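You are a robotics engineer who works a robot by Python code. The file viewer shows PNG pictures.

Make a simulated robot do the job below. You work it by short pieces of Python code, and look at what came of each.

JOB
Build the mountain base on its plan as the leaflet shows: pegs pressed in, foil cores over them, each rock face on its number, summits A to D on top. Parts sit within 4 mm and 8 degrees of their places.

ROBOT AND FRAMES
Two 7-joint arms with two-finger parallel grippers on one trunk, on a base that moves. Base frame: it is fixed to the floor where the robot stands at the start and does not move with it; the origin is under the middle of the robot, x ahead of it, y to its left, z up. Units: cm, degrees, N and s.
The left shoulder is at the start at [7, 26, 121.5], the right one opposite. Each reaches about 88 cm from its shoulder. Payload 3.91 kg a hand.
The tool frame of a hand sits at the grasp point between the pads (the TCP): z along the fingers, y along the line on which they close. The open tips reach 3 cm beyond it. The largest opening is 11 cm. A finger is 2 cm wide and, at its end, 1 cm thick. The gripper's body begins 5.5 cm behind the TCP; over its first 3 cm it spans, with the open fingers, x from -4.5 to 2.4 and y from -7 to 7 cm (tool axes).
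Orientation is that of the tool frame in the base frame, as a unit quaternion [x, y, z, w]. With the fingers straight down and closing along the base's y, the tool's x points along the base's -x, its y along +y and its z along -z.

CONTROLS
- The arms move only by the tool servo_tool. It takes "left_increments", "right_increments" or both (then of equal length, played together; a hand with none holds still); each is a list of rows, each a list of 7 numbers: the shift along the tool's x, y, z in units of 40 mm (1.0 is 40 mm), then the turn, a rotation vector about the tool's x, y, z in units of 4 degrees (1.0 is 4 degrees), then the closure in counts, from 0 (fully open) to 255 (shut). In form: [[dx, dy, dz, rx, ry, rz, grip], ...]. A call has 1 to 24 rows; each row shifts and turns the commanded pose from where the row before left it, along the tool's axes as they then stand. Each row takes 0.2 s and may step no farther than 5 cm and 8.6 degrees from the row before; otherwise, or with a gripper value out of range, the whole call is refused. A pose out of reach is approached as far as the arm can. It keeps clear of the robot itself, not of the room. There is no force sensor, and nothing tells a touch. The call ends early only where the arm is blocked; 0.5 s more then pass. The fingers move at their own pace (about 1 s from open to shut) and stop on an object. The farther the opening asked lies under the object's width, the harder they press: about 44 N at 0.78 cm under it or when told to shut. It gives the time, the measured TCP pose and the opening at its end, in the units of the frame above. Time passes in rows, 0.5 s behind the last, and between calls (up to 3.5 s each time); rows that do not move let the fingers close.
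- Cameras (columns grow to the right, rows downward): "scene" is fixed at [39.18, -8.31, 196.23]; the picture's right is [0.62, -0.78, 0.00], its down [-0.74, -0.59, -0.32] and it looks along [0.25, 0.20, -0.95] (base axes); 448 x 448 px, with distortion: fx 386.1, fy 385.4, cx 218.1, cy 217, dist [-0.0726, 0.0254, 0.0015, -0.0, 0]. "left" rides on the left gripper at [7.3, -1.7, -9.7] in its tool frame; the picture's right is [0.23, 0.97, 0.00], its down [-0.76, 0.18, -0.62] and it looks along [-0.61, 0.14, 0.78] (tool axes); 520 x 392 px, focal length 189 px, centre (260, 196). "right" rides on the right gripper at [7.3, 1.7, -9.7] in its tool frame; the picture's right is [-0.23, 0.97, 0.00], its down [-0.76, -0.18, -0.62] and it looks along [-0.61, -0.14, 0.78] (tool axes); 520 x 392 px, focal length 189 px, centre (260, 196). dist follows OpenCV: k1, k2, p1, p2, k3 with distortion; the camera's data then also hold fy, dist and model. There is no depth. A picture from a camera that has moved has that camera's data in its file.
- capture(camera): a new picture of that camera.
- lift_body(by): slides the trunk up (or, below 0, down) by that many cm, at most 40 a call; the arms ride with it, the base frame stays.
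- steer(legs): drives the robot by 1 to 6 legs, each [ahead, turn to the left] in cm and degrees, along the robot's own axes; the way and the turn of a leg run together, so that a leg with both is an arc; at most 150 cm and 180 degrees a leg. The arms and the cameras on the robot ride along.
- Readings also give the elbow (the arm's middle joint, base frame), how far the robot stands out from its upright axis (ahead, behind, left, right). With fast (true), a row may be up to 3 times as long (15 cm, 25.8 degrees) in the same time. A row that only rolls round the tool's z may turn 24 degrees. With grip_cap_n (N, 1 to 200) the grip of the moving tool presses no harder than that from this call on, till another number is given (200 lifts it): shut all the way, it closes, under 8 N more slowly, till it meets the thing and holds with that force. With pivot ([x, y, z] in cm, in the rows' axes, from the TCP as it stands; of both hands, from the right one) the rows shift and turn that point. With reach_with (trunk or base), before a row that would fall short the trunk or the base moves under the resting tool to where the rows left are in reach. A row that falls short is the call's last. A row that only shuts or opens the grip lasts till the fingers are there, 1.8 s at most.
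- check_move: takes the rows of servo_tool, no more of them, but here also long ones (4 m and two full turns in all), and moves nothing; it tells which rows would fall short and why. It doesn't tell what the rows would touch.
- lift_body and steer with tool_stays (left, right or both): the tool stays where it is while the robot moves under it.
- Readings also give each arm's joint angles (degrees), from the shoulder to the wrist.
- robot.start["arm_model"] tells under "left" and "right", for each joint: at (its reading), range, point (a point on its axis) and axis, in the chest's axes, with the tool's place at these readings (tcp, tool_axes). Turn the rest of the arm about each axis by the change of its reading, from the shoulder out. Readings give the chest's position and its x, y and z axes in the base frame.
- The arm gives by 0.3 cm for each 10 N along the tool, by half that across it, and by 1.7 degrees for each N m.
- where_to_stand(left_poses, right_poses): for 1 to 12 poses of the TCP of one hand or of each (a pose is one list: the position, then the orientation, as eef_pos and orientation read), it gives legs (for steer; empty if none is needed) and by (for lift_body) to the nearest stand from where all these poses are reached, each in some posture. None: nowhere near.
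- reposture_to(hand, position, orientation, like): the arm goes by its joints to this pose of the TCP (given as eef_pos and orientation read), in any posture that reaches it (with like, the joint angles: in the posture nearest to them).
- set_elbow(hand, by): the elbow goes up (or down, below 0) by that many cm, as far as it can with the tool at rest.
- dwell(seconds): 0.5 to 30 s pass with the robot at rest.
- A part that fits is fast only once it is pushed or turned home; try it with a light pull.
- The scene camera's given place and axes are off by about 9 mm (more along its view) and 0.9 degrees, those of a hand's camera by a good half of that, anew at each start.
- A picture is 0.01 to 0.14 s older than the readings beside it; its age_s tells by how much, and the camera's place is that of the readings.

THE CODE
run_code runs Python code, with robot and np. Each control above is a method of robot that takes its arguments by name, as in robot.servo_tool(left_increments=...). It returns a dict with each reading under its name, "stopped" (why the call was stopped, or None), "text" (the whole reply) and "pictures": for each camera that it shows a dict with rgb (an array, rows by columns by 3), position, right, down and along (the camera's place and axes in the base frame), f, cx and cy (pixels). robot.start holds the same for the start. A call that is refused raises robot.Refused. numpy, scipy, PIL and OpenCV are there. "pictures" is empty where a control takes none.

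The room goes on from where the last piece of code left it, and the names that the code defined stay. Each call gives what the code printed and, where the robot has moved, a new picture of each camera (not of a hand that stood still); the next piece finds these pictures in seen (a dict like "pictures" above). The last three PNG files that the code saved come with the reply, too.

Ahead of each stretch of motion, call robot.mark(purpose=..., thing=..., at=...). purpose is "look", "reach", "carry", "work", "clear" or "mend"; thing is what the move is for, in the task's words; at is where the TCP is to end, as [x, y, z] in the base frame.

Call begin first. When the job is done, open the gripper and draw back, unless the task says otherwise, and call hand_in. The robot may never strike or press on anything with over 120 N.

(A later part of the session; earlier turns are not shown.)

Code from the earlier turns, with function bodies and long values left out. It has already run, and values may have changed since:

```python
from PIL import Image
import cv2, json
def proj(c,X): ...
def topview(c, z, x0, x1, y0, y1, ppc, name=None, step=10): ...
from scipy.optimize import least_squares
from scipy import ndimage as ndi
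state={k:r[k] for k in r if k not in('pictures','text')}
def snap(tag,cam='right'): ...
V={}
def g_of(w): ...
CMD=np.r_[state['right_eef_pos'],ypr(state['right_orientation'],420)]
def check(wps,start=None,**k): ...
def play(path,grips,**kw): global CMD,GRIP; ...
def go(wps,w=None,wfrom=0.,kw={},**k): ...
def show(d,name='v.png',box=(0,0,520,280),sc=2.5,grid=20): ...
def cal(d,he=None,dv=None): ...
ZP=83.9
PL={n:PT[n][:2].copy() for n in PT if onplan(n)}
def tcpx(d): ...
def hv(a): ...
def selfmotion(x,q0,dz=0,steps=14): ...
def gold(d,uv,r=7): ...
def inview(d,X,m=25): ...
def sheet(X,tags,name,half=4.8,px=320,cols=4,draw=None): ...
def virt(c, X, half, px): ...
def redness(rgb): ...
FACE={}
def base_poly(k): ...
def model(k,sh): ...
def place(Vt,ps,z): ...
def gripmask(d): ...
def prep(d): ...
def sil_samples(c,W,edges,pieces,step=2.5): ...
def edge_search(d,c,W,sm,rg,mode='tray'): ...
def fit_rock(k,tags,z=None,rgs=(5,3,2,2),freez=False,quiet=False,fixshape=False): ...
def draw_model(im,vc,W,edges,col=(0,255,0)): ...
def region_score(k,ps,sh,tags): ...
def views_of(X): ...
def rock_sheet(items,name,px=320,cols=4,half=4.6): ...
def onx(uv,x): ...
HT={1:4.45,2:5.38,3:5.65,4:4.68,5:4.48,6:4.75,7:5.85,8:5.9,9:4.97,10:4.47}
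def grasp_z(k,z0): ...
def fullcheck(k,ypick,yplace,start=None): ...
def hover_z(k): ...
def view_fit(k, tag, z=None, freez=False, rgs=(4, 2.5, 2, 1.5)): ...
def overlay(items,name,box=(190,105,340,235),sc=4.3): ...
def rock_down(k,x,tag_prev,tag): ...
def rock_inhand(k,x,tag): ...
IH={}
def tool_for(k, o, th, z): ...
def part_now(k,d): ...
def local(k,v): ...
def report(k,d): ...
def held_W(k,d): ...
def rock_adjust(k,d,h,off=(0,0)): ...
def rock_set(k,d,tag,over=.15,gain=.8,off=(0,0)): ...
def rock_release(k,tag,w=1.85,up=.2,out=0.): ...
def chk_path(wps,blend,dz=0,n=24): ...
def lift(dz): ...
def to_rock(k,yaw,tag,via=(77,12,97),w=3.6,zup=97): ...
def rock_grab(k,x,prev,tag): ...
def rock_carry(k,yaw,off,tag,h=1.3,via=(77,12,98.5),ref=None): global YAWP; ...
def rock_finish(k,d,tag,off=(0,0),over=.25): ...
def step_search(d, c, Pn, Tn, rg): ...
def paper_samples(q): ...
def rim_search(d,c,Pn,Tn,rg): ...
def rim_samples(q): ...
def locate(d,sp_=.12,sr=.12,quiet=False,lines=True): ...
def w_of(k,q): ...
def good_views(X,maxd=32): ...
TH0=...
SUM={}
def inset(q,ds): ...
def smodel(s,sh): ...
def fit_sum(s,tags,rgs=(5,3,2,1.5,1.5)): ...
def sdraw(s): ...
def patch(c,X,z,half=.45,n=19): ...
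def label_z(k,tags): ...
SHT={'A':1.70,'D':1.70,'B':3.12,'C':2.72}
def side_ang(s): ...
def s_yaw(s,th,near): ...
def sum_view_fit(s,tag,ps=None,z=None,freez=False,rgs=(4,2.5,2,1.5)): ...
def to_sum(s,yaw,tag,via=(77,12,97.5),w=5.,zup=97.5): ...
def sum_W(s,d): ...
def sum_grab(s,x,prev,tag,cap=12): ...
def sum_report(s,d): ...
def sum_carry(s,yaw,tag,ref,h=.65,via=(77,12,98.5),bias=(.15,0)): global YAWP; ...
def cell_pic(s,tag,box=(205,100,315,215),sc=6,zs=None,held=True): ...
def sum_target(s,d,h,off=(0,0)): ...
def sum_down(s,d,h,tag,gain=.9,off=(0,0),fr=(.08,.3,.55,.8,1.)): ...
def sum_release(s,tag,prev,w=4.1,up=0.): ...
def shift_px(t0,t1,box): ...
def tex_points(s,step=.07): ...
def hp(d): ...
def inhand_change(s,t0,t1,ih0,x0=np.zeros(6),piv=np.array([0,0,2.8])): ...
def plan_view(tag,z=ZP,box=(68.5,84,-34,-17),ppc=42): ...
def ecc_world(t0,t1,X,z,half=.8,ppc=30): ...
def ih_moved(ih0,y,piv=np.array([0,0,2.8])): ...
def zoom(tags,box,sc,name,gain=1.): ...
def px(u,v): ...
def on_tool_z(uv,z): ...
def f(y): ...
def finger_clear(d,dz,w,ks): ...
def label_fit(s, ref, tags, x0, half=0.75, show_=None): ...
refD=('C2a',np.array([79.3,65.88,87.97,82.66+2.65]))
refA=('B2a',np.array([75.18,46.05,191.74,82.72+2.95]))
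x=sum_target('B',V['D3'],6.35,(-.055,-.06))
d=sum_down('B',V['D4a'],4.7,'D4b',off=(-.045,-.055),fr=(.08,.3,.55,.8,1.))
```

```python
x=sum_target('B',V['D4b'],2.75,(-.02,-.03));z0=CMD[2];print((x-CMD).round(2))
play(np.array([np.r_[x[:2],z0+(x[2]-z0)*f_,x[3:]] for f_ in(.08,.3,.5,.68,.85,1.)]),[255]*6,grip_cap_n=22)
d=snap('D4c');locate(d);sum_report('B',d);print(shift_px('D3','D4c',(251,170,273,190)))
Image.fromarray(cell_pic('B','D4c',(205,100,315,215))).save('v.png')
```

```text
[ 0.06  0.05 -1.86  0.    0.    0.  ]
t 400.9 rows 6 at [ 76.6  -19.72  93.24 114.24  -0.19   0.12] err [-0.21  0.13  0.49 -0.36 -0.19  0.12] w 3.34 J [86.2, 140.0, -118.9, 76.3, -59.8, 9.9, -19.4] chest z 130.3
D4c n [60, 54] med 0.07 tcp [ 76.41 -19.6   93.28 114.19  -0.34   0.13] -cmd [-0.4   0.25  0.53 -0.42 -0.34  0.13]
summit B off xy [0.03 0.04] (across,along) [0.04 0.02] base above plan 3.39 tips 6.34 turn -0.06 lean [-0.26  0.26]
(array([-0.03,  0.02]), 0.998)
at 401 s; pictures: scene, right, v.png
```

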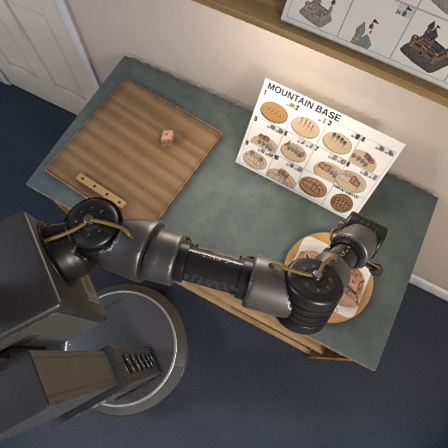

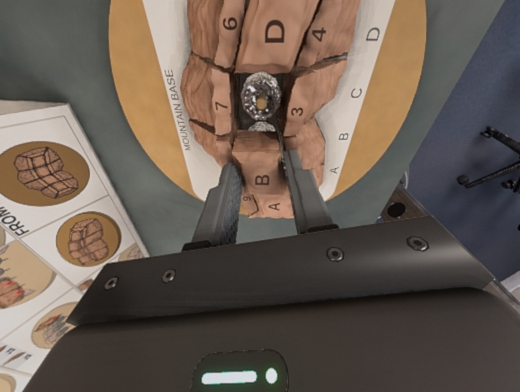

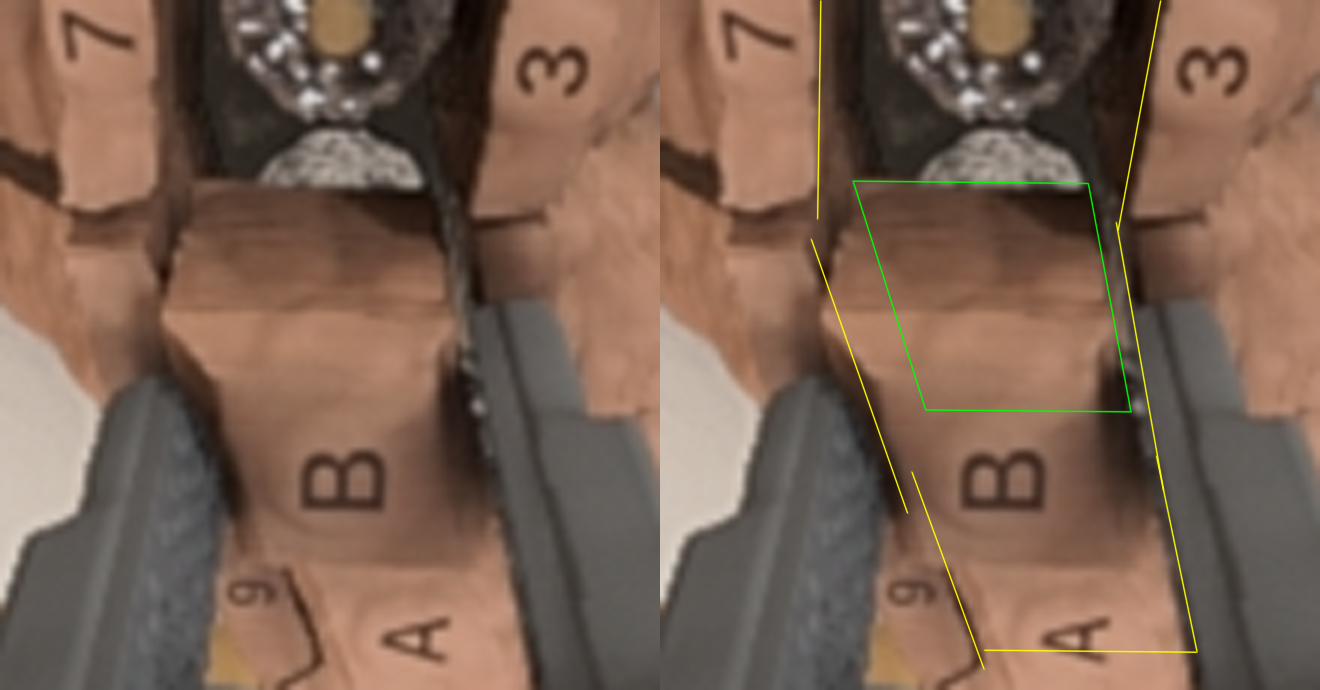

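```python
robot.mark(purpose='clear',thing='summit B',at=[float(CMD[0]),float(CMD[1]),99])
play(np.array([CMD+[0,0,.3,0,0,0],CMD+[0,0,.55,0,0,0],CMD+[0,0,.6,0,0,0]]),[255,g_of(4.1),g_of(4.1)])
d=snap('D5');locate(d)
overlay([('D4c',None,None),('D5',None,None)],'v.png',(205,105,315,220),6)
refB=('D2a',np.array([65.05,35.97,203.26,82.73+4.42]))
for s,ref,tags,H in(('B',refB,['D5'],4.42),('D',refD,['C5','D3','D4b','D5'],2.65),('A',refA,['B5b','D5'],2.95)):
    x,sd,ncc=label_fit(s,ref,tags,np.r_[FACE[s]['o']+.05,TH0+1,ZP+3.4+H]);print(s,'off',(x[:2]-FACE[s]['o']).round(2),'turn',round(x[2]-TH0,1),'base',round(x[3]-H-ZP,2),sd.round(2),ncc)
```

```text
t 401.9 rows 3 at [ 76.55 -19.7   93.36 114.24   0.28   0.23] err [-0.26  0.15  0.01 -0.36  0.28  0.23] w 4.14 J [86.0, 140.1, -118.7, 76.6, -60.0, 10.2, -19.3] chest z 130.41
D5 n [54, 52] med 0.05 tcp [ 76.44 -19.56  93.23 114.17   0.11   0.04] -cmd [-0.38  0.29 -0.12 -0.43  0.11  0.04]
B off [-0.02  0.04] turn 1.0 base 3.4 [0.01 0.03 0.1  0.04] [0.98]
D off [-0.01 -0.  ] turn 1.0 base 3.47 [0.01 0.01 0.13 0.03] [0.98, 0.96, 0.96, 0.96]
A off [ 0.   -0.06] turn 1.0 base 3.42 [0.01 0.01 0.09 0.01] [0.96, 0.97]
at 402 s; pictures: scene, right, v.png
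```

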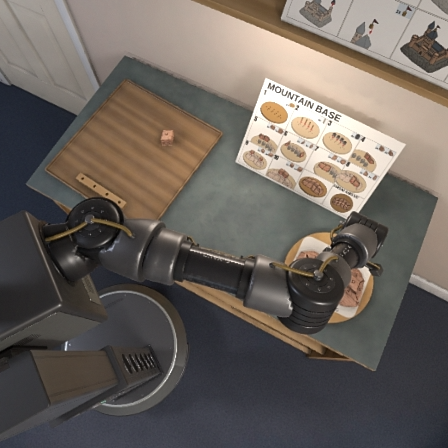

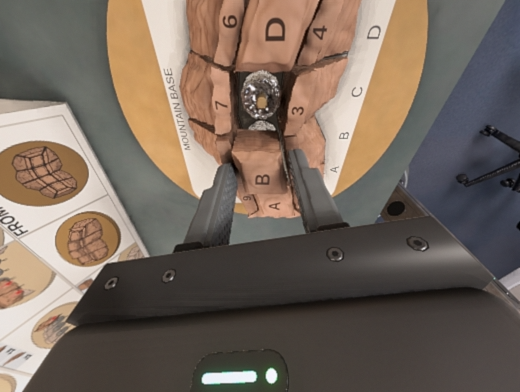

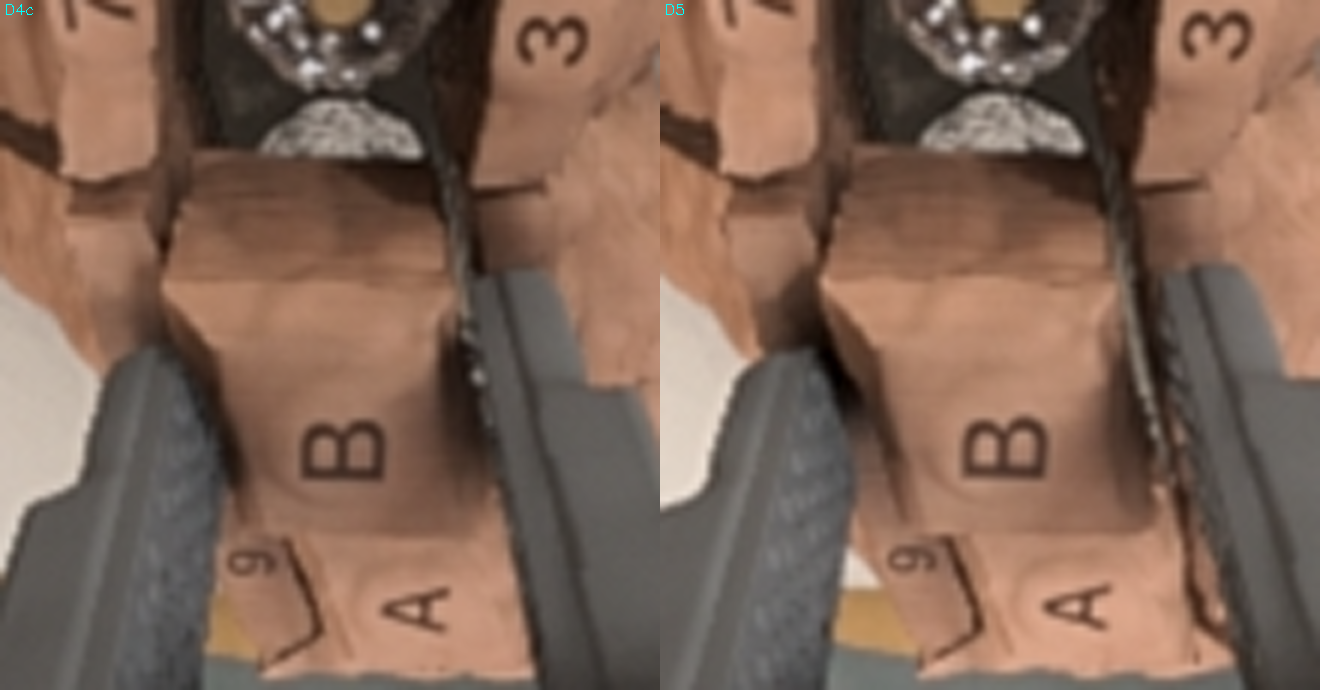

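```python
def label_fit(s,ref,tags,x0,half=.75):
    g=np.linspace(-half,half,27);xx,yy=np.meshgrid(g,g);L=np.c_[xx.ravel(),yy.ravel(),np.zeros(xx.size)];A_=np.c_[np.ones(len(L)),L[:,:2]];Pm=np.linalg.pinv(A_)
    cs={};ims={}
    for t in tags+[ref[0]]:
        prep(V[t]);cs[t]=cal(V[t]);ims[t]=ndi.spline_filter(cv2.GaussianBlur(V[t]['lum'].astype(np.float64),(0,0),.5))
    def samp(t,x):
        uv=proj(cs[t],place(L,x[:3],x[3]));p_=ndi.map_coordinates(ims[t],[uv[:,1],uv[:,0]],order=3,prefilter=False);p_=p_-A_@(Pm@p_);return p_/p_.std()
    T=samp(*ref)
    r=least_squares(lambda x:np.r_[np.concatenate([samp(t,x)-T for t in tags])/3,(x-x0)/[.3,.3,8,.5]],x0,x_scale=[.05,.05,1,.05])
    sd=np.sqrt(np.diag(np.linalg.inv(r.jac.T@r.jac)));ncc=[round(float(np.mean(samp(t,r.x)*T)),2) for t in tags]
    return r.x,sd,ncc
for s,ref,tags,H in(('B',refB,['D5'],4.42),('D',refD,['C5','D3','D4b','D5'],2.65),('A',refA,['B5b','D5'],2.95)):
    x,sd,ncc=label_fit(s,ref,tags,np.r_[FACE[s]['o']+.05,TH0+1,ZP+3.4+H]);print(s,'off',(x[:2]-FACE[s]['o']).round(2),'turn',round(x[2]-TH0,1),'base',round(x[3]-H-ZP,2),sd.round(2),ncc)
d=V['D5'];c=cal(d);x0_,y0_,x1_,y1_=215,50,310,165;sc=7
im=cv2.resize(np.ascontiguousarray(d['rgb'][y0_:y1_,x0_:x1_]),None,fx=sc,fy=sc,interpolation=cv2.INTER_CUBIC);raw=im.copy()
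vc=dict(c);vc.update(f=c['f']*sc,cx=(c['cx']-x0_+.5)*sc-.5,cy=(c['cy']-y0_+.5)*sc-.5)
for (a,b),z in((('I3','I6'),5.75),(('I2','I7'),3.4),(('I2','I7'),7.4),(('I2','I3'),5.6),(('I6','I7'),5.35)):
    uv=proj(vc,np.array([np.r_[PL[a],ZP+z],np.r_[PL[b],ZP+z]]));cv2.line(im,tuple((uv[0]*8).round().astype(int).tolist()),tuple((uv[1]*8).round().astype(int).tolist()),(255,255,0),1,cv2.LINE_AA,3)
Image.fromarray(np.hstack([raw,im])).save('v.png')
```

```text
B off [-0.03  0.07] turn 0.4 base 3.36 [0.03 0.14 2.74 0.21] [0.98]
D off [-0.01 -0.  ] turn 1.1 base 3.47 [0.01 0.01 1.62 0.03] [0.98, 0.96, 0.96, 0.96]
A off [ 0.   -0.06] turn -0.0 base 3.42 [0.01 0.01 1.71 0.01] [0.97, 0.97]
at 402 s; pictures: v.png
```

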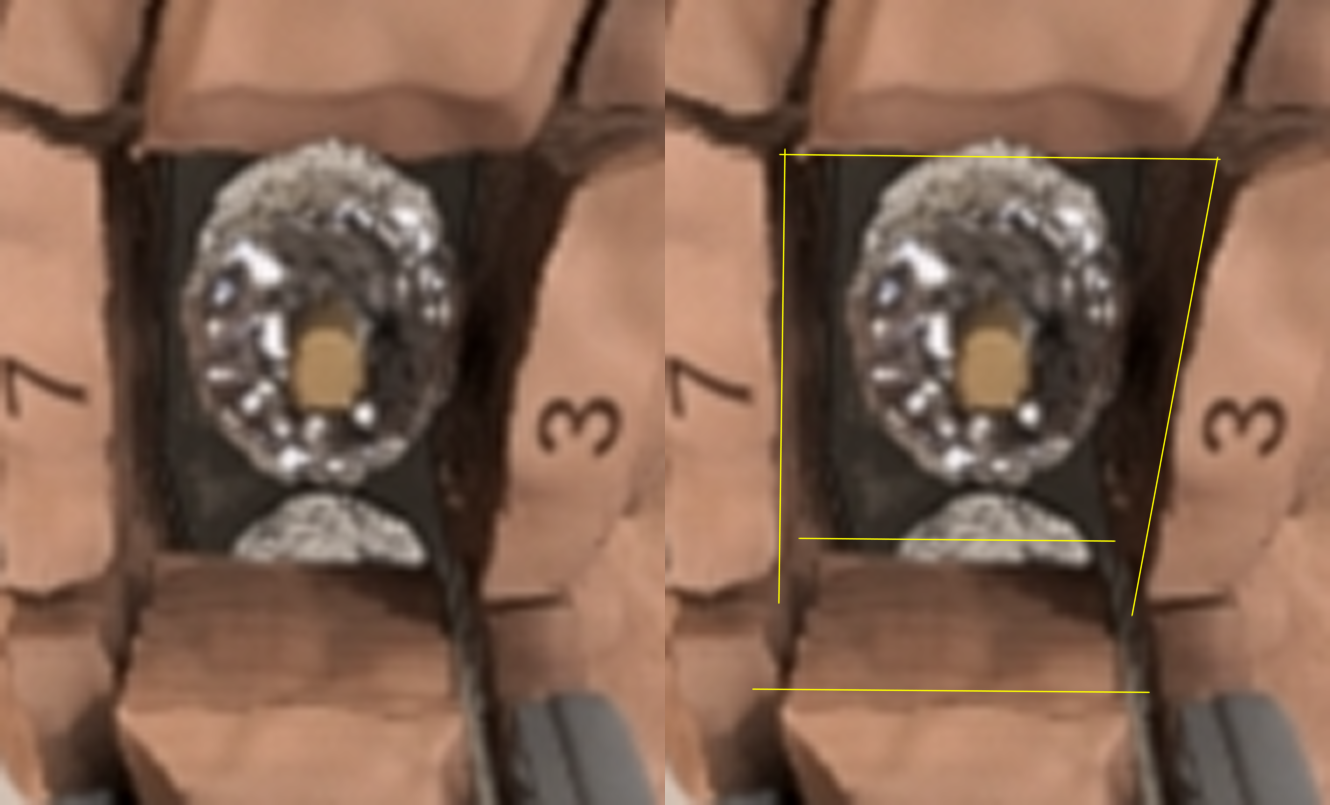

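```python
SHT['C']=2.52
p=SUM['C']['ps'];yp=s_yaw('C',p[2],210);print('place heading',yp+TH0-p[2])
x=to_sum('C',210,'E1',zup=99,via=(77,12,98.5))
```

```text
place heading 94.92188561312557
210.2425668287575 every row is in reach
t 406.2 rows 19 at [ 82.88  46.03  90.44 209.8   -0.14   0.08] err [ 0.31  0.11 -0.16 -0.45 -0.14  0.08] w 5.06 J [75.6, 64.7, -96.1, 86.2, -70.3, -4.9, -32.1] chest z 130.37
view fit E1 [ 82.49  45.89 127.16  82.74] sd [0.02 0.02 0.58 0.03] n 155 vs before [-0.09 -0.03  1.15 -0.  ]
at 406 s; pictures: scene, right, v.png
```

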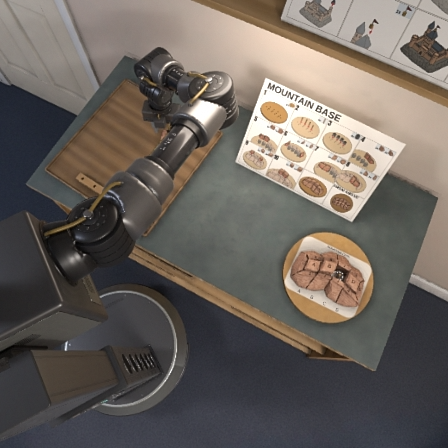

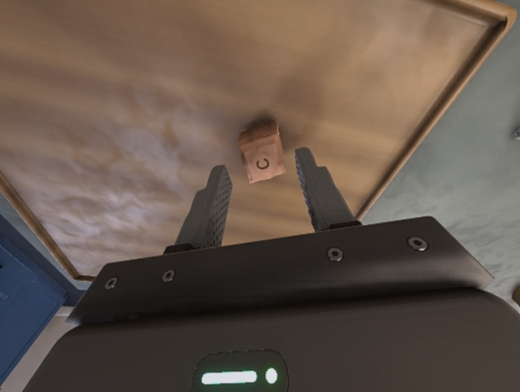

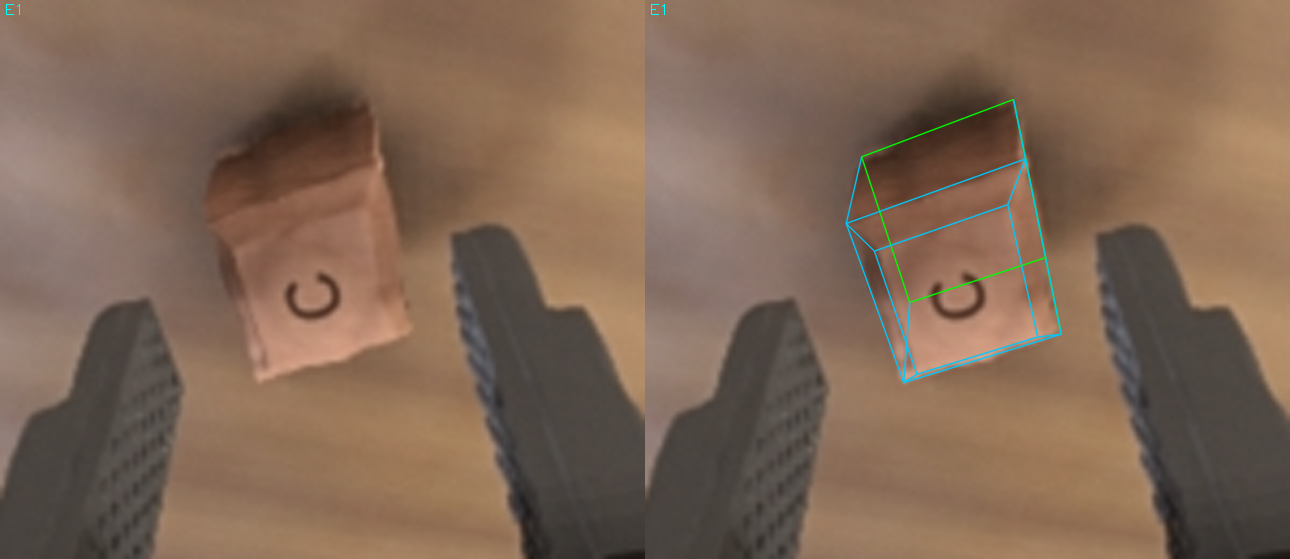

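```python
sum_grab('C',x,'E1','E2',cap=18)
```

```text
move [-0.15 -0.15 -2.39  1.7   0.11 -0.08]
t 407.2 rows 4 at [ 82.47  45.69  88.12 211.47  -0.    -0.  ] err [ 0.05 -0.08 -0.09 -0.48 -0.11  0.08] w 5.06 J [72.8, 63.7, -96.8, 84.9, -67.1, -5.6, -34.5] chest z 130.22
tcp [ 82.38  45.92  88.03 211.56  -0.06   0.08] want [ 82.49  45.89  88.19 211.39   0.     0.  ]
view fit E2a [ 82.56  45.97 126.74  82.53] sd [0.04 0.02 0.62 0.08] n 140 vs before [ 0.08  0.08 -0.41 -0.21]
pin in tool [0.18 0.06 5.5 ] outward in tool [-0.09  -0.996  0.001]
t 408.6 rows 1 at [ 82.39  45.85  88.21 211.47  -0.    -0.  ] err [-0.03  0.08 -0.   -0.48 -0.11  0.08] w 3.44 J [72.8, 63.7, -96.8, 84.7, -67.2, -5.5, -34.5] chest z 130.22
view fit E2b [ 82.48  45.92 128.05  82.54] sd [0.03 0.03 0.97 0.03] n 91 vs before [-0.09 -0.04  1.3   0.02]
pin in tool [0.07 0.02 5.66] outward in tool [-0.114 -0.993 -0.001]
angle seen -96.56 flat on pads -95.76
in hand [0.17 0.02 5.44] -96.08 tips above base 2.51
at 409 s; pictures: scene, right, v.png
```

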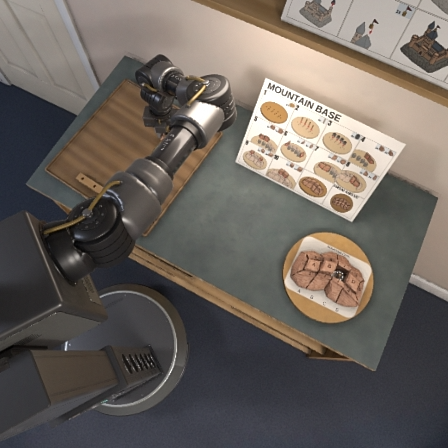

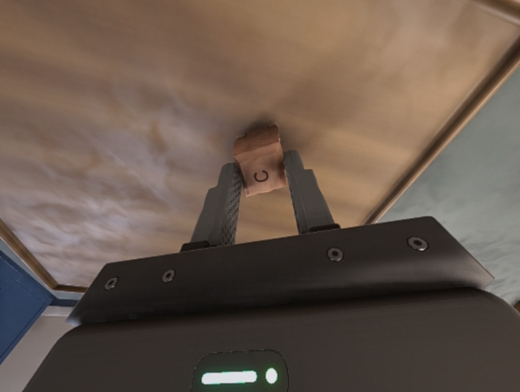

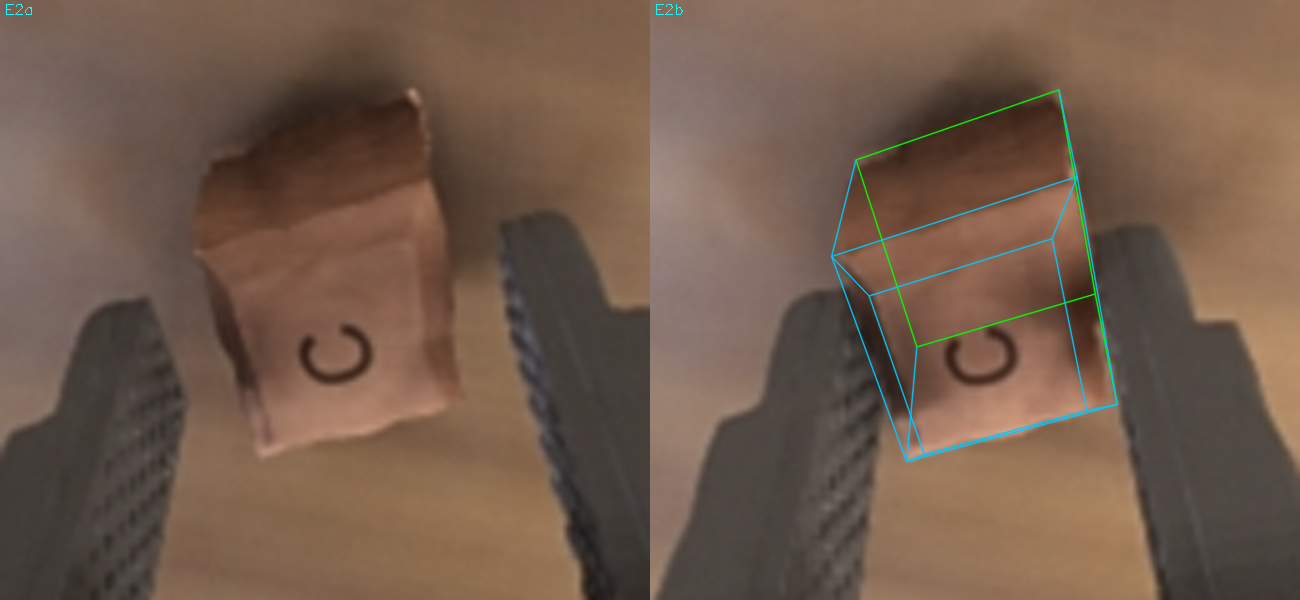

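```python
IH['C'][0][0]=.14;IHC=IH['C']
d=sum_carry('C',94.9,'E3','E2b',bias=(.35,-.15),h=2.85,via=(77,12,99.5))
Image.fromarray(cell_pic('C','E3',(205,90,315,205))).save('v2.png');print(shift_px('E2b','E3',(251,165,273,186)))
```

```text
[ 77.75 -23.51  97.94  94.6   -0.    -0.  ] every row is in reach
t 413.1 rows 20 at [ 77.49 -23.47  97.64  94.21  -0.16  -0.17] err [-0.26  0.04 -0.3  -0.39 -0.16 -0.17] w 3.44 J [79.5, 138.1, -117.3, 69.1, -60.0, 18.9, -3.4] chest z 130.56
E3 n [77, 62] med 0.07 tcp [ 77.38 -23.31  97.63  94.09  -0.18  -0.25] -cmd [-0.37  0.2  -0.31 -0.52 -0.18 -0.25]
summit C off xy [-0.04  0.03] (across,along) [-0.04  0.04] base above plan 8.19 tips 10.7 turn -0.52 lean [0.24 0.2 ]
(array([0.01, 0.09]), 0.712)
at 413 s; pictures: scene, right, v.png, v2.png
```

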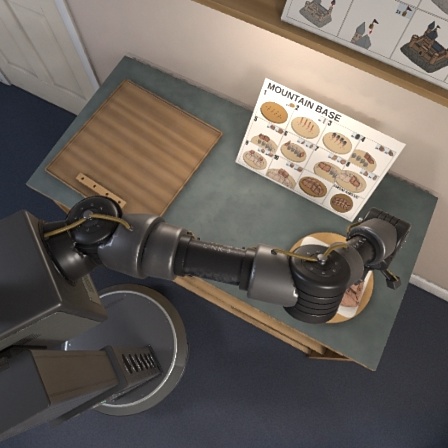

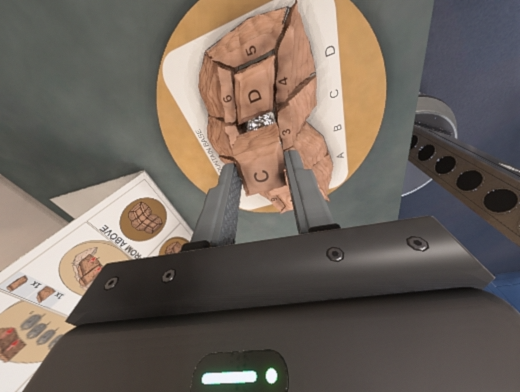

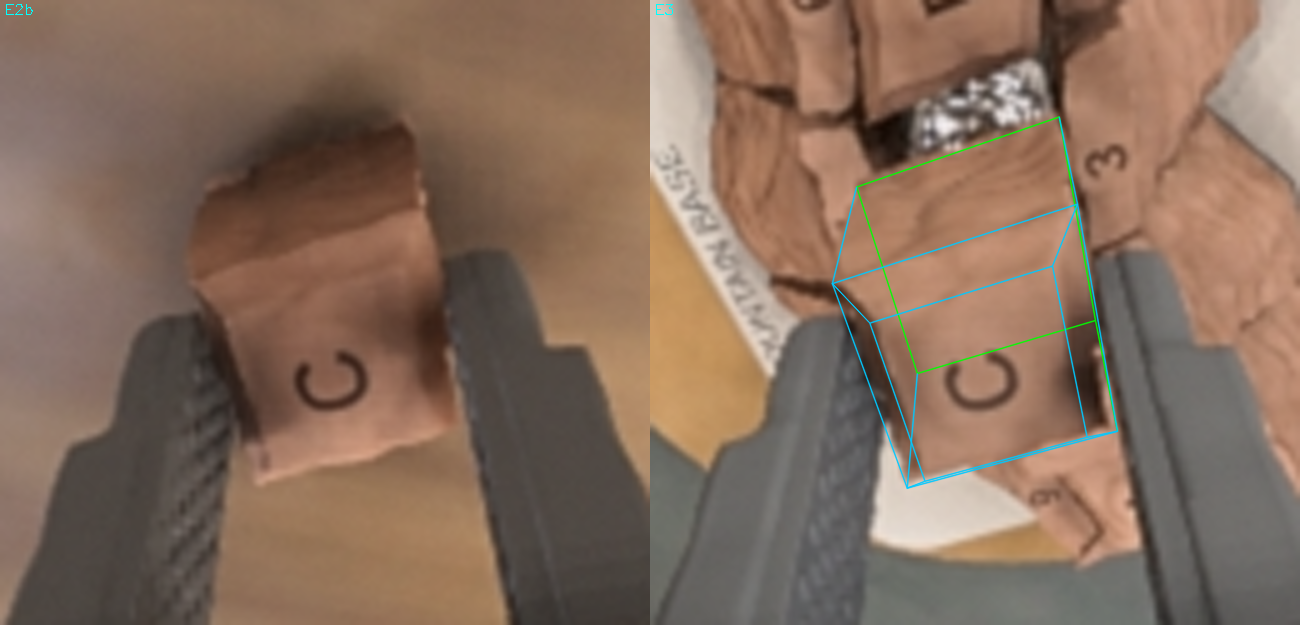

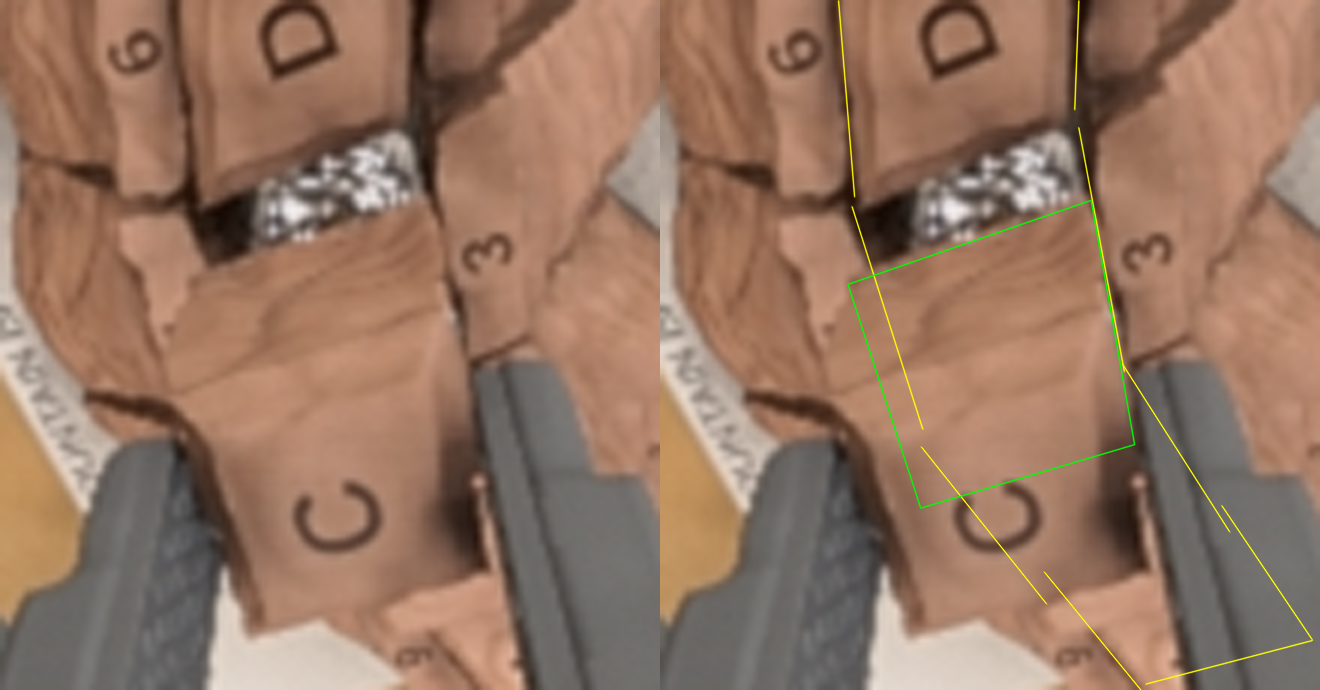

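```python
IH['C'][0][0]=.17
d=sum_down('C',V['E3'],6.2,'E4a',off=(-.03,.02),fr=(.1,.3,.55,.8,1.));print(shift_px('E3','E4a',(251,165,273,186)))
Image.fromarray(cell_pic('C','E4a',(205,95,315,210))).save('v.png')
```

```text
move [ 0.01  0.01 -1.99  0.52  0.    0.  ]
t 414.4 rows 5 at [ 77.51 -23.43  95.97  94.78  -0.08  -0.08] err [-0.25  0.07  0.02 -0.34 -0.08 -0.08] w 3.44 J [82.0, 137.3, -120.0, 67.8, -58.7, 18.1, -4.1] chest z 130.56
E4a n [79, 61] med 0.06 tcp [ 77.41 -23.2   95.81  94.67  -0.19  -0.28] -cmd [-0.35  0.3  -0.14 -0.45 -0.19 -0.28]
summit C off xy [-0.01  0.11] (across,along) [-0.    0.11] base above plan 6.37 tips 8.88 turn 0.07 lean [0.26 0.22]
(array([-0.02, -0.02]), 0.998)
at 414 s; pictures: scene, right, v.png
```

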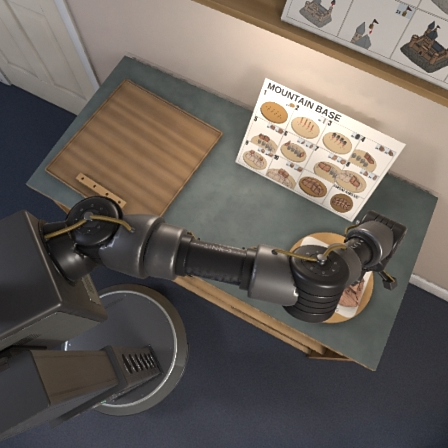

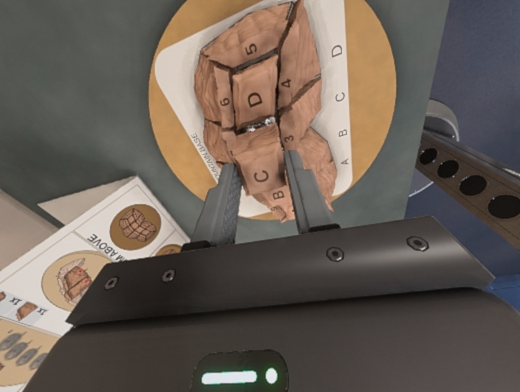

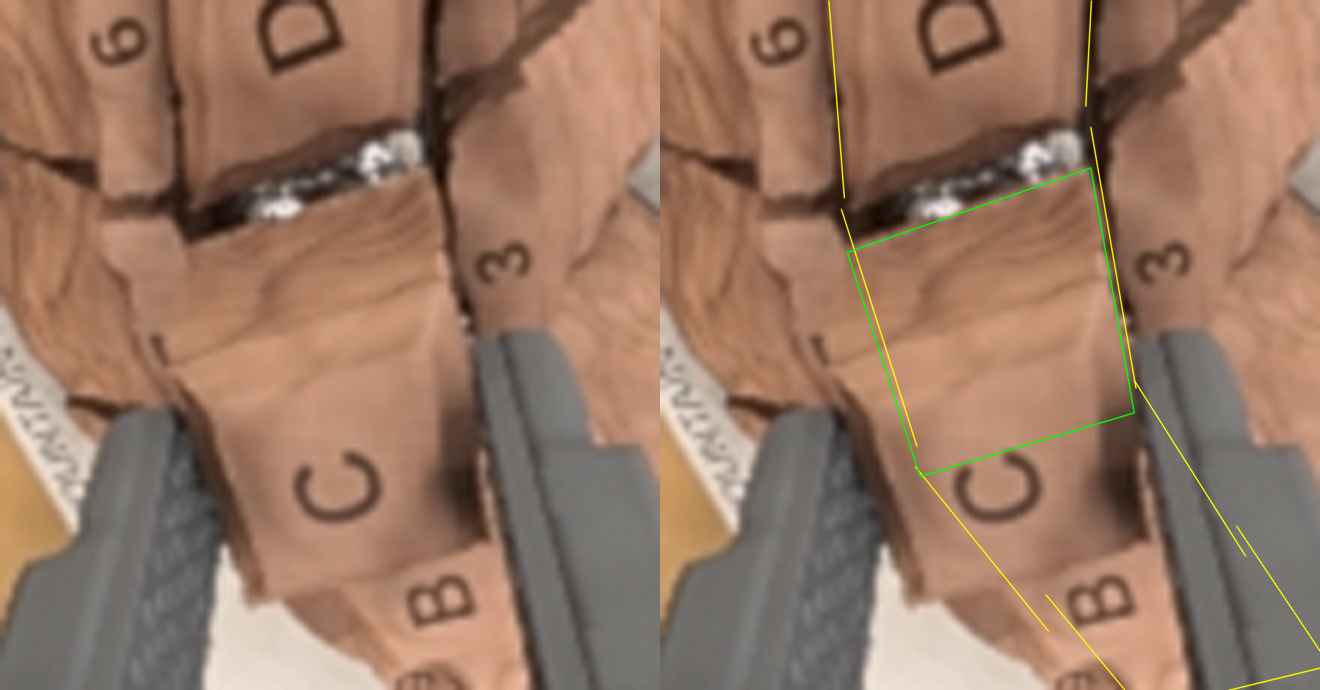

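```python
d=sum_down('C',V['E4a'],4.65,'E4b',off=(-.035,.04),fr=(.08,.3,.55,.8,1.));print(shift_px('E3','E4b',(251,165,273,186)))
Image.fromarray(cell_pic('C','E4b',(205,100,315,215))).save('v.png')
```

```text
move [-0.03 -0.07 -1.72  0.    0.    0.  ]
t 415.6 rows 5 at [ 77.54 -23.44  94.04  94.78  -0.08  -0.08] err [-0.19  0.13 -0.19 -0.34 -0.08 -0.08] w 3.44 J [84.6, 136.6, -122.7, 65.9, -57.6, 17.6, -4.8] chest z 130.56
E4b n [77, 58] med 0.07 tcp [ 77.35 -23.33  94.06  94.61  -0.14  -0.26] -cmd [-0.39  0.23 -0.17 -0.51 -0.14 -0.26]
summit C off xy [-0.08 -0.02] (across,along) [-0.08 -0.01] base above plan 4.62 tips 7.13 turn 0.0 lean [0.24 0.16]
(array([-0.03, -0.02]), 0.998)
at 416 s; pictures: scene, right, v.png
```

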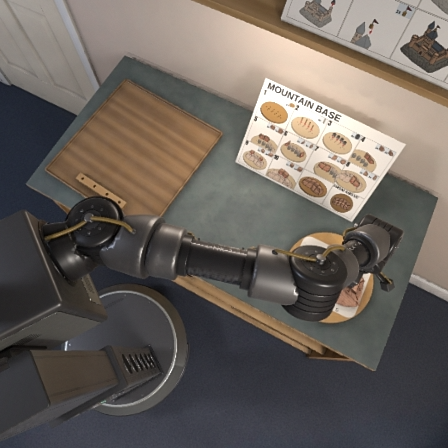

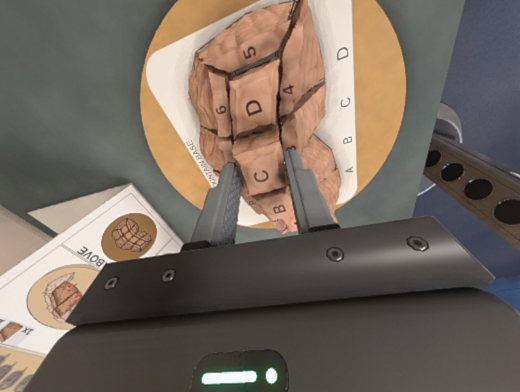

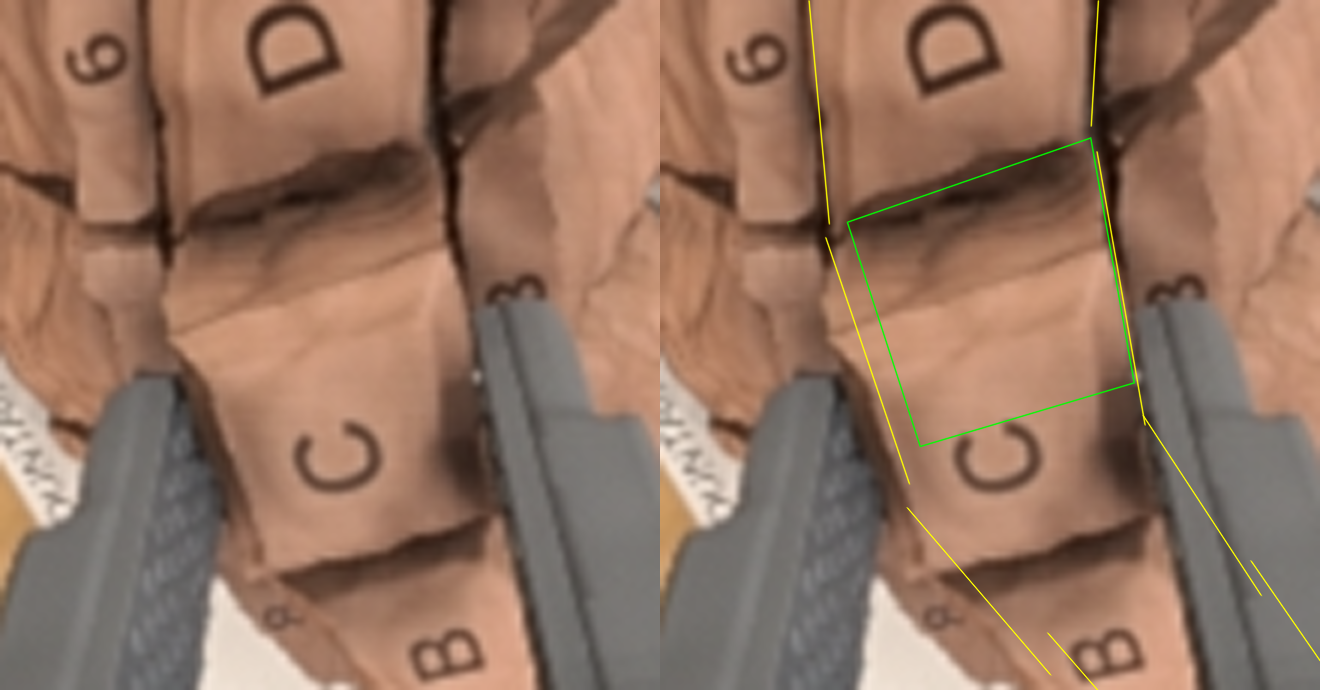

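```python
d=sum_down('C',V['E4b'],3.15,'E4c',off=(-.04,0.),fr=(.1,.35,.6,.82,1.));print(shift_px('E3','E4c',(251,165,273,186)))
Image.fromarray(cell_pic('C','E4c',(205,100,315,215))).save('v.png')
```

```text
move [ 0.03  0.01 -1.47  0.    0.    0.  ]
t 416.9 rows 5 at [ 77.62 -23.37  92.96  94.78  -0.25   0.07] err [-0.14  0.18  0.2  -0.34 -0.25  0.07] w 3.44 J [86.5, 136.0, -124.6, 64.7, -56.7, 17.1, -5.0] chest z 130.64
E4c n [74, 54] med 0.05 tcp [ 77.39 -23.23  92.88  94.62  -0.27  -0.12] -cmd [-0.37  0.33  0.12 -0.5  -0.27 -0.12]
summit C off xy [-0.02  0.08] (across,along) [-0.01  0.08] base above plan 3.44 tips 5.95 turn 0.02 lean [0.1  0.28]
(array([-0.03, -0.01]), 0.995)
at 417 s; pictures: scene, right, v.png
```

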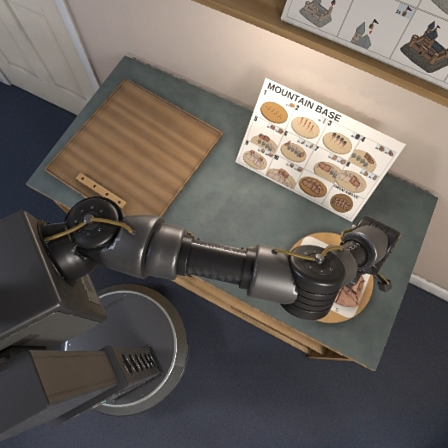

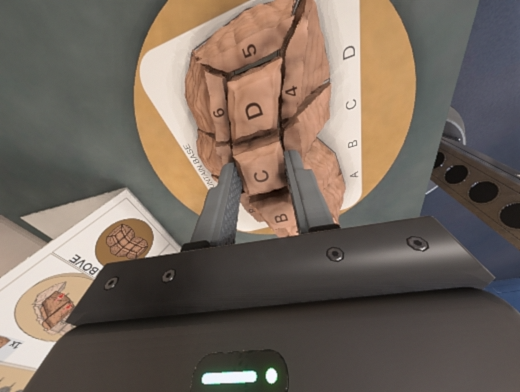

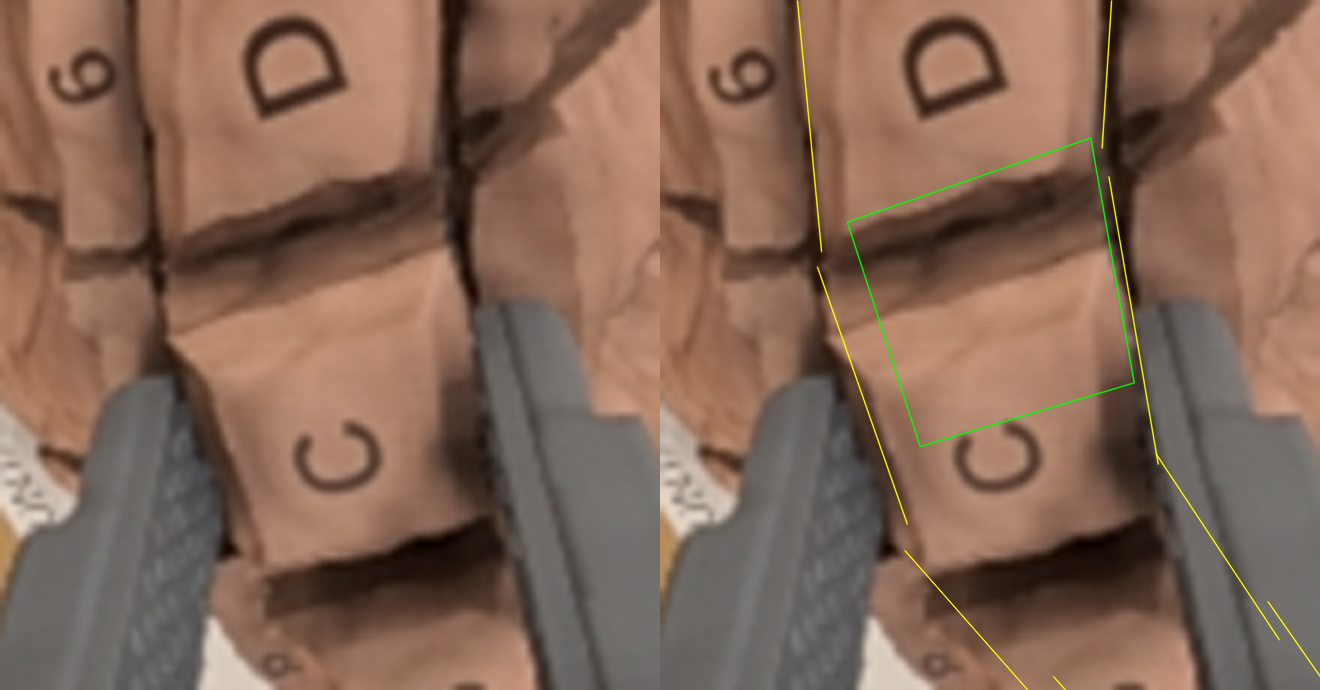

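```python
robot.mark(purpose='clear',thing='summit C',at=[76.5,-21.,106.])
play(np.array([CMD+[0,0,.25,0,0,0],CMD+[0,0,.3,0,0,0]]),[g_of(4.2)]*2)
d=snap('E5');locate(d);print(state['right_gripper_width']);assert state['right_gripper_width']>3.9
wp=[[CMD[0],CMD[1],99.5,CMD[3]],[76.5,-21,106,100]];c=check(wp,blend=[3]);print(c);assert 'every' in c
go(wp,w=11,wfrom=.5,blend=[3])
d=snap('F1');locate(d);show(d,'v.png',(160,0,380,215),5,20)
```

```text
t 417.7 rows 2 at [ 77.65 -23.4   92.94  94.62   0.01  -0.16] err [-0.11  0.15 -0.12 -0.5   0.01 -0.16] w 4.25 J [86.3, 136.1, -124.5, 64.8, -56.8, 17.3, -5.1] chest z 130.63
E5 n [72, 53] med 0.07 tcp [ 77.43 -23.25  92.85  94.66  -0.09  -0.17] -cmd [-0.34  0.3  -0.21 -0.46 -0.09 -0.17]
4.25
every row is in reach
t 419.2 rows 6 at [ 76.37 -21.05 105.94  99.66  -0.16  -0.01] err [-0.13 -0.05 -0.06 -0.34 -0.16 -0.01] w 10.97 J [67.7, 144.2, -105.7, 82.6, -63.1, 21.2, -2.0] chest z 130.63
F1 n [74, 77] med 0.06 tcp [ 76.14 -20.91 105.76  99.57  -0.26  -0.12] -cmd [-0.36  0.09 -0.24 -0.43 -0.26 -0.12]
at 419 s; pictures: scene, right, v.png
```

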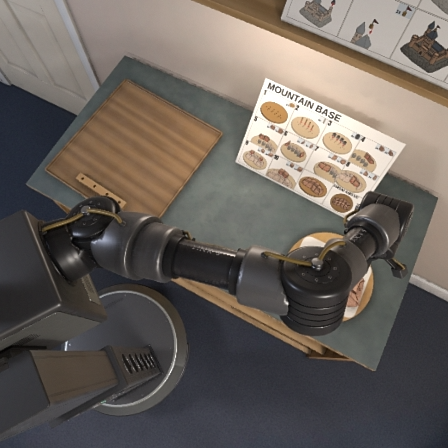

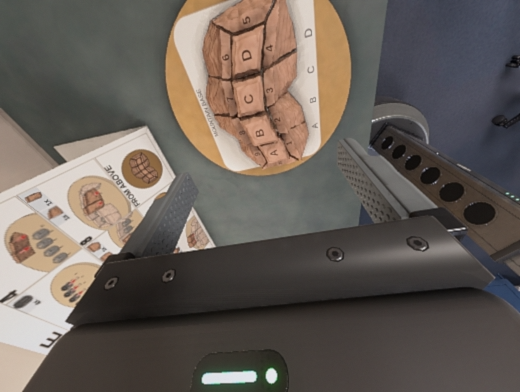

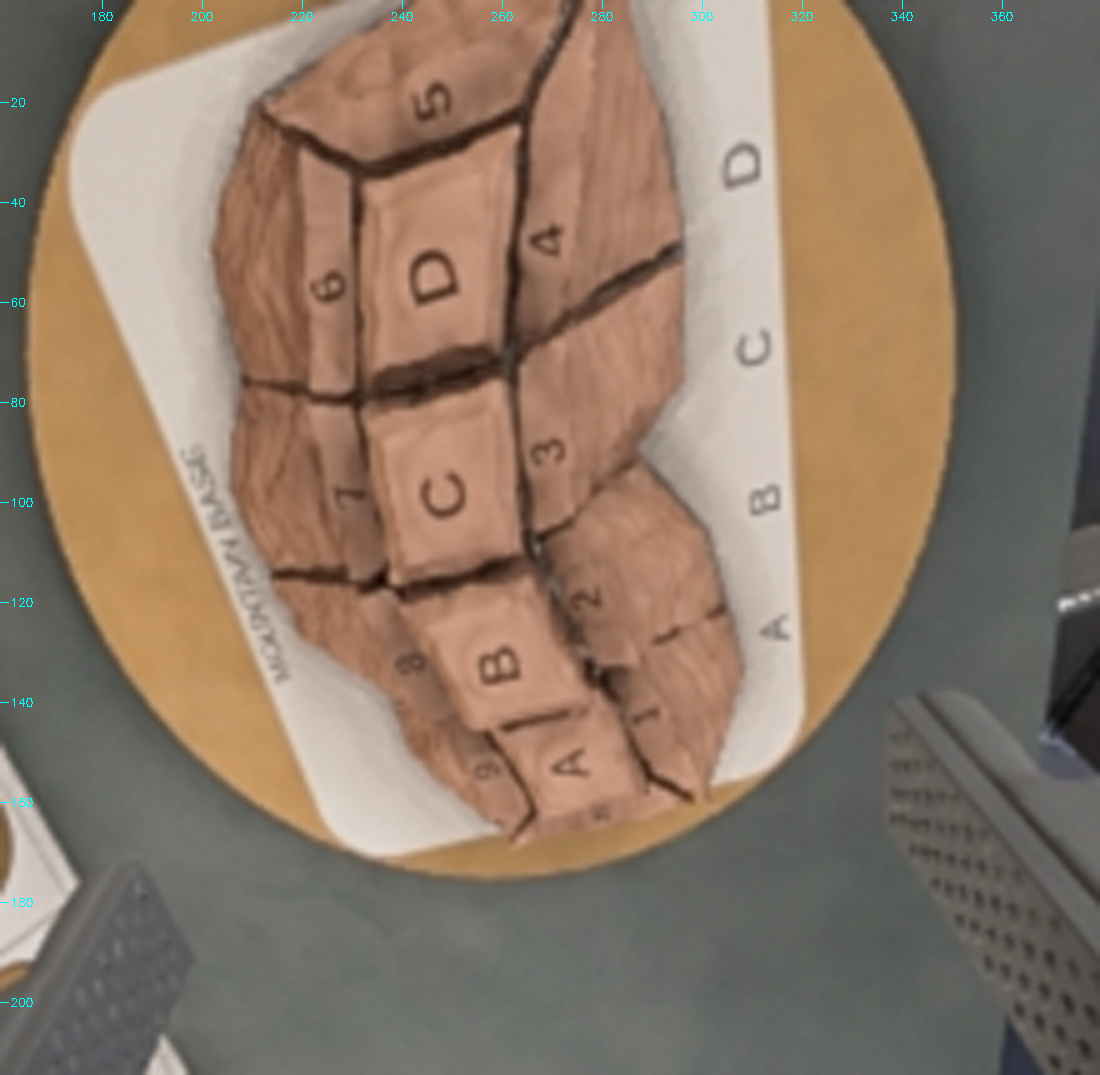

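```python
refC=('E2a',np.array([82.56,45.97,126.9,82.7+3.95]))
for s,ref,tags,H in(('A',refA,['B5b','F1'],2.95),('B',refB,['E4b','F1'],4.42),('C',refC,['E5','F1'],3.95),('D',refD,['E5','F1'],2.65)):
    x,sd,ncc=label_fit(s,ref,tags,np.r_[FACE[s]['o']+.05,TH0+1,ZP+3.4+H]);print(s,'off',(x[:2]-FACE[s]['o']).round(2),'turn',round(x[2]-TH0,1),'base',round(x[3]-H-ZP,2),sd.round(2),ncc)
d=V['F1'];c=cal(d);x0_,y0_,x1_,y1_=190,0,325,180;sc=6
im=cv2.resize(np.ascontiguousarray(d['rgb'][y0_:y1_,x0_:x1_]),None,fx=sc,fy=sc,interpolation=cv2.INTER_CUBIC)
vc=dict(c);vc.update(f=c['f']*sc,cx=(c['cx']-x0_+.5)*sc-.5,cy=(c['cy']-y0_+.5)*sc-.5)
P8=lambda u:tuple((u*8).round().astype(int).tolist())
for k in range(1,11):
    Wp=np.c_[w_of(k,FACE[k]['poly']),np.full(5,ZP)];uv=proj(vc,Wp)
    for i in(1,2): cv2.line(im,P8(uv[i]),P8(uv[i+1]),(0,255,0),1,cv2.LINE_AA,3)
    ring=np.array([np.r_[FACE[k]['o']+.4*hv(a)[:2],ZP+HT[k]] for a in range(0,361,20)]);uv=proj(vc,ring)
    for i in range(len(uv)-1): cv2.line(im,P8(uv[i]),P8(uv[i+1]),(255,255,0),1,cv2.LINE_AA,3)
Image.fromarray(im).save('v.png')
im=topview(c,ZP,66,88,-36,-8,40,step=0);Image.fromarray(im).save('v2.png')
```

```text
A off [ 0.   -0.05] turn 0.6 base 3.44 [0.01 0.01 1.8  0.02] [0.97, 0.92]
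B off [-0.03  0.03] turn 0.3 base 3.39 [0.01 0.03 2.5  0.04] [0.96, 0.94]
C off [0.03 0.17] turn 0.6 base 3.44 [0.01 0.02 3.52 0.05] [0.99, 0.96]
D off [-0.02 -0.03] turn 0.2 base 3.53 [0.02 0.01 2.51 0.07] [0.96, 0.96]
at 419 s; pictures: v.png, v2.png
```

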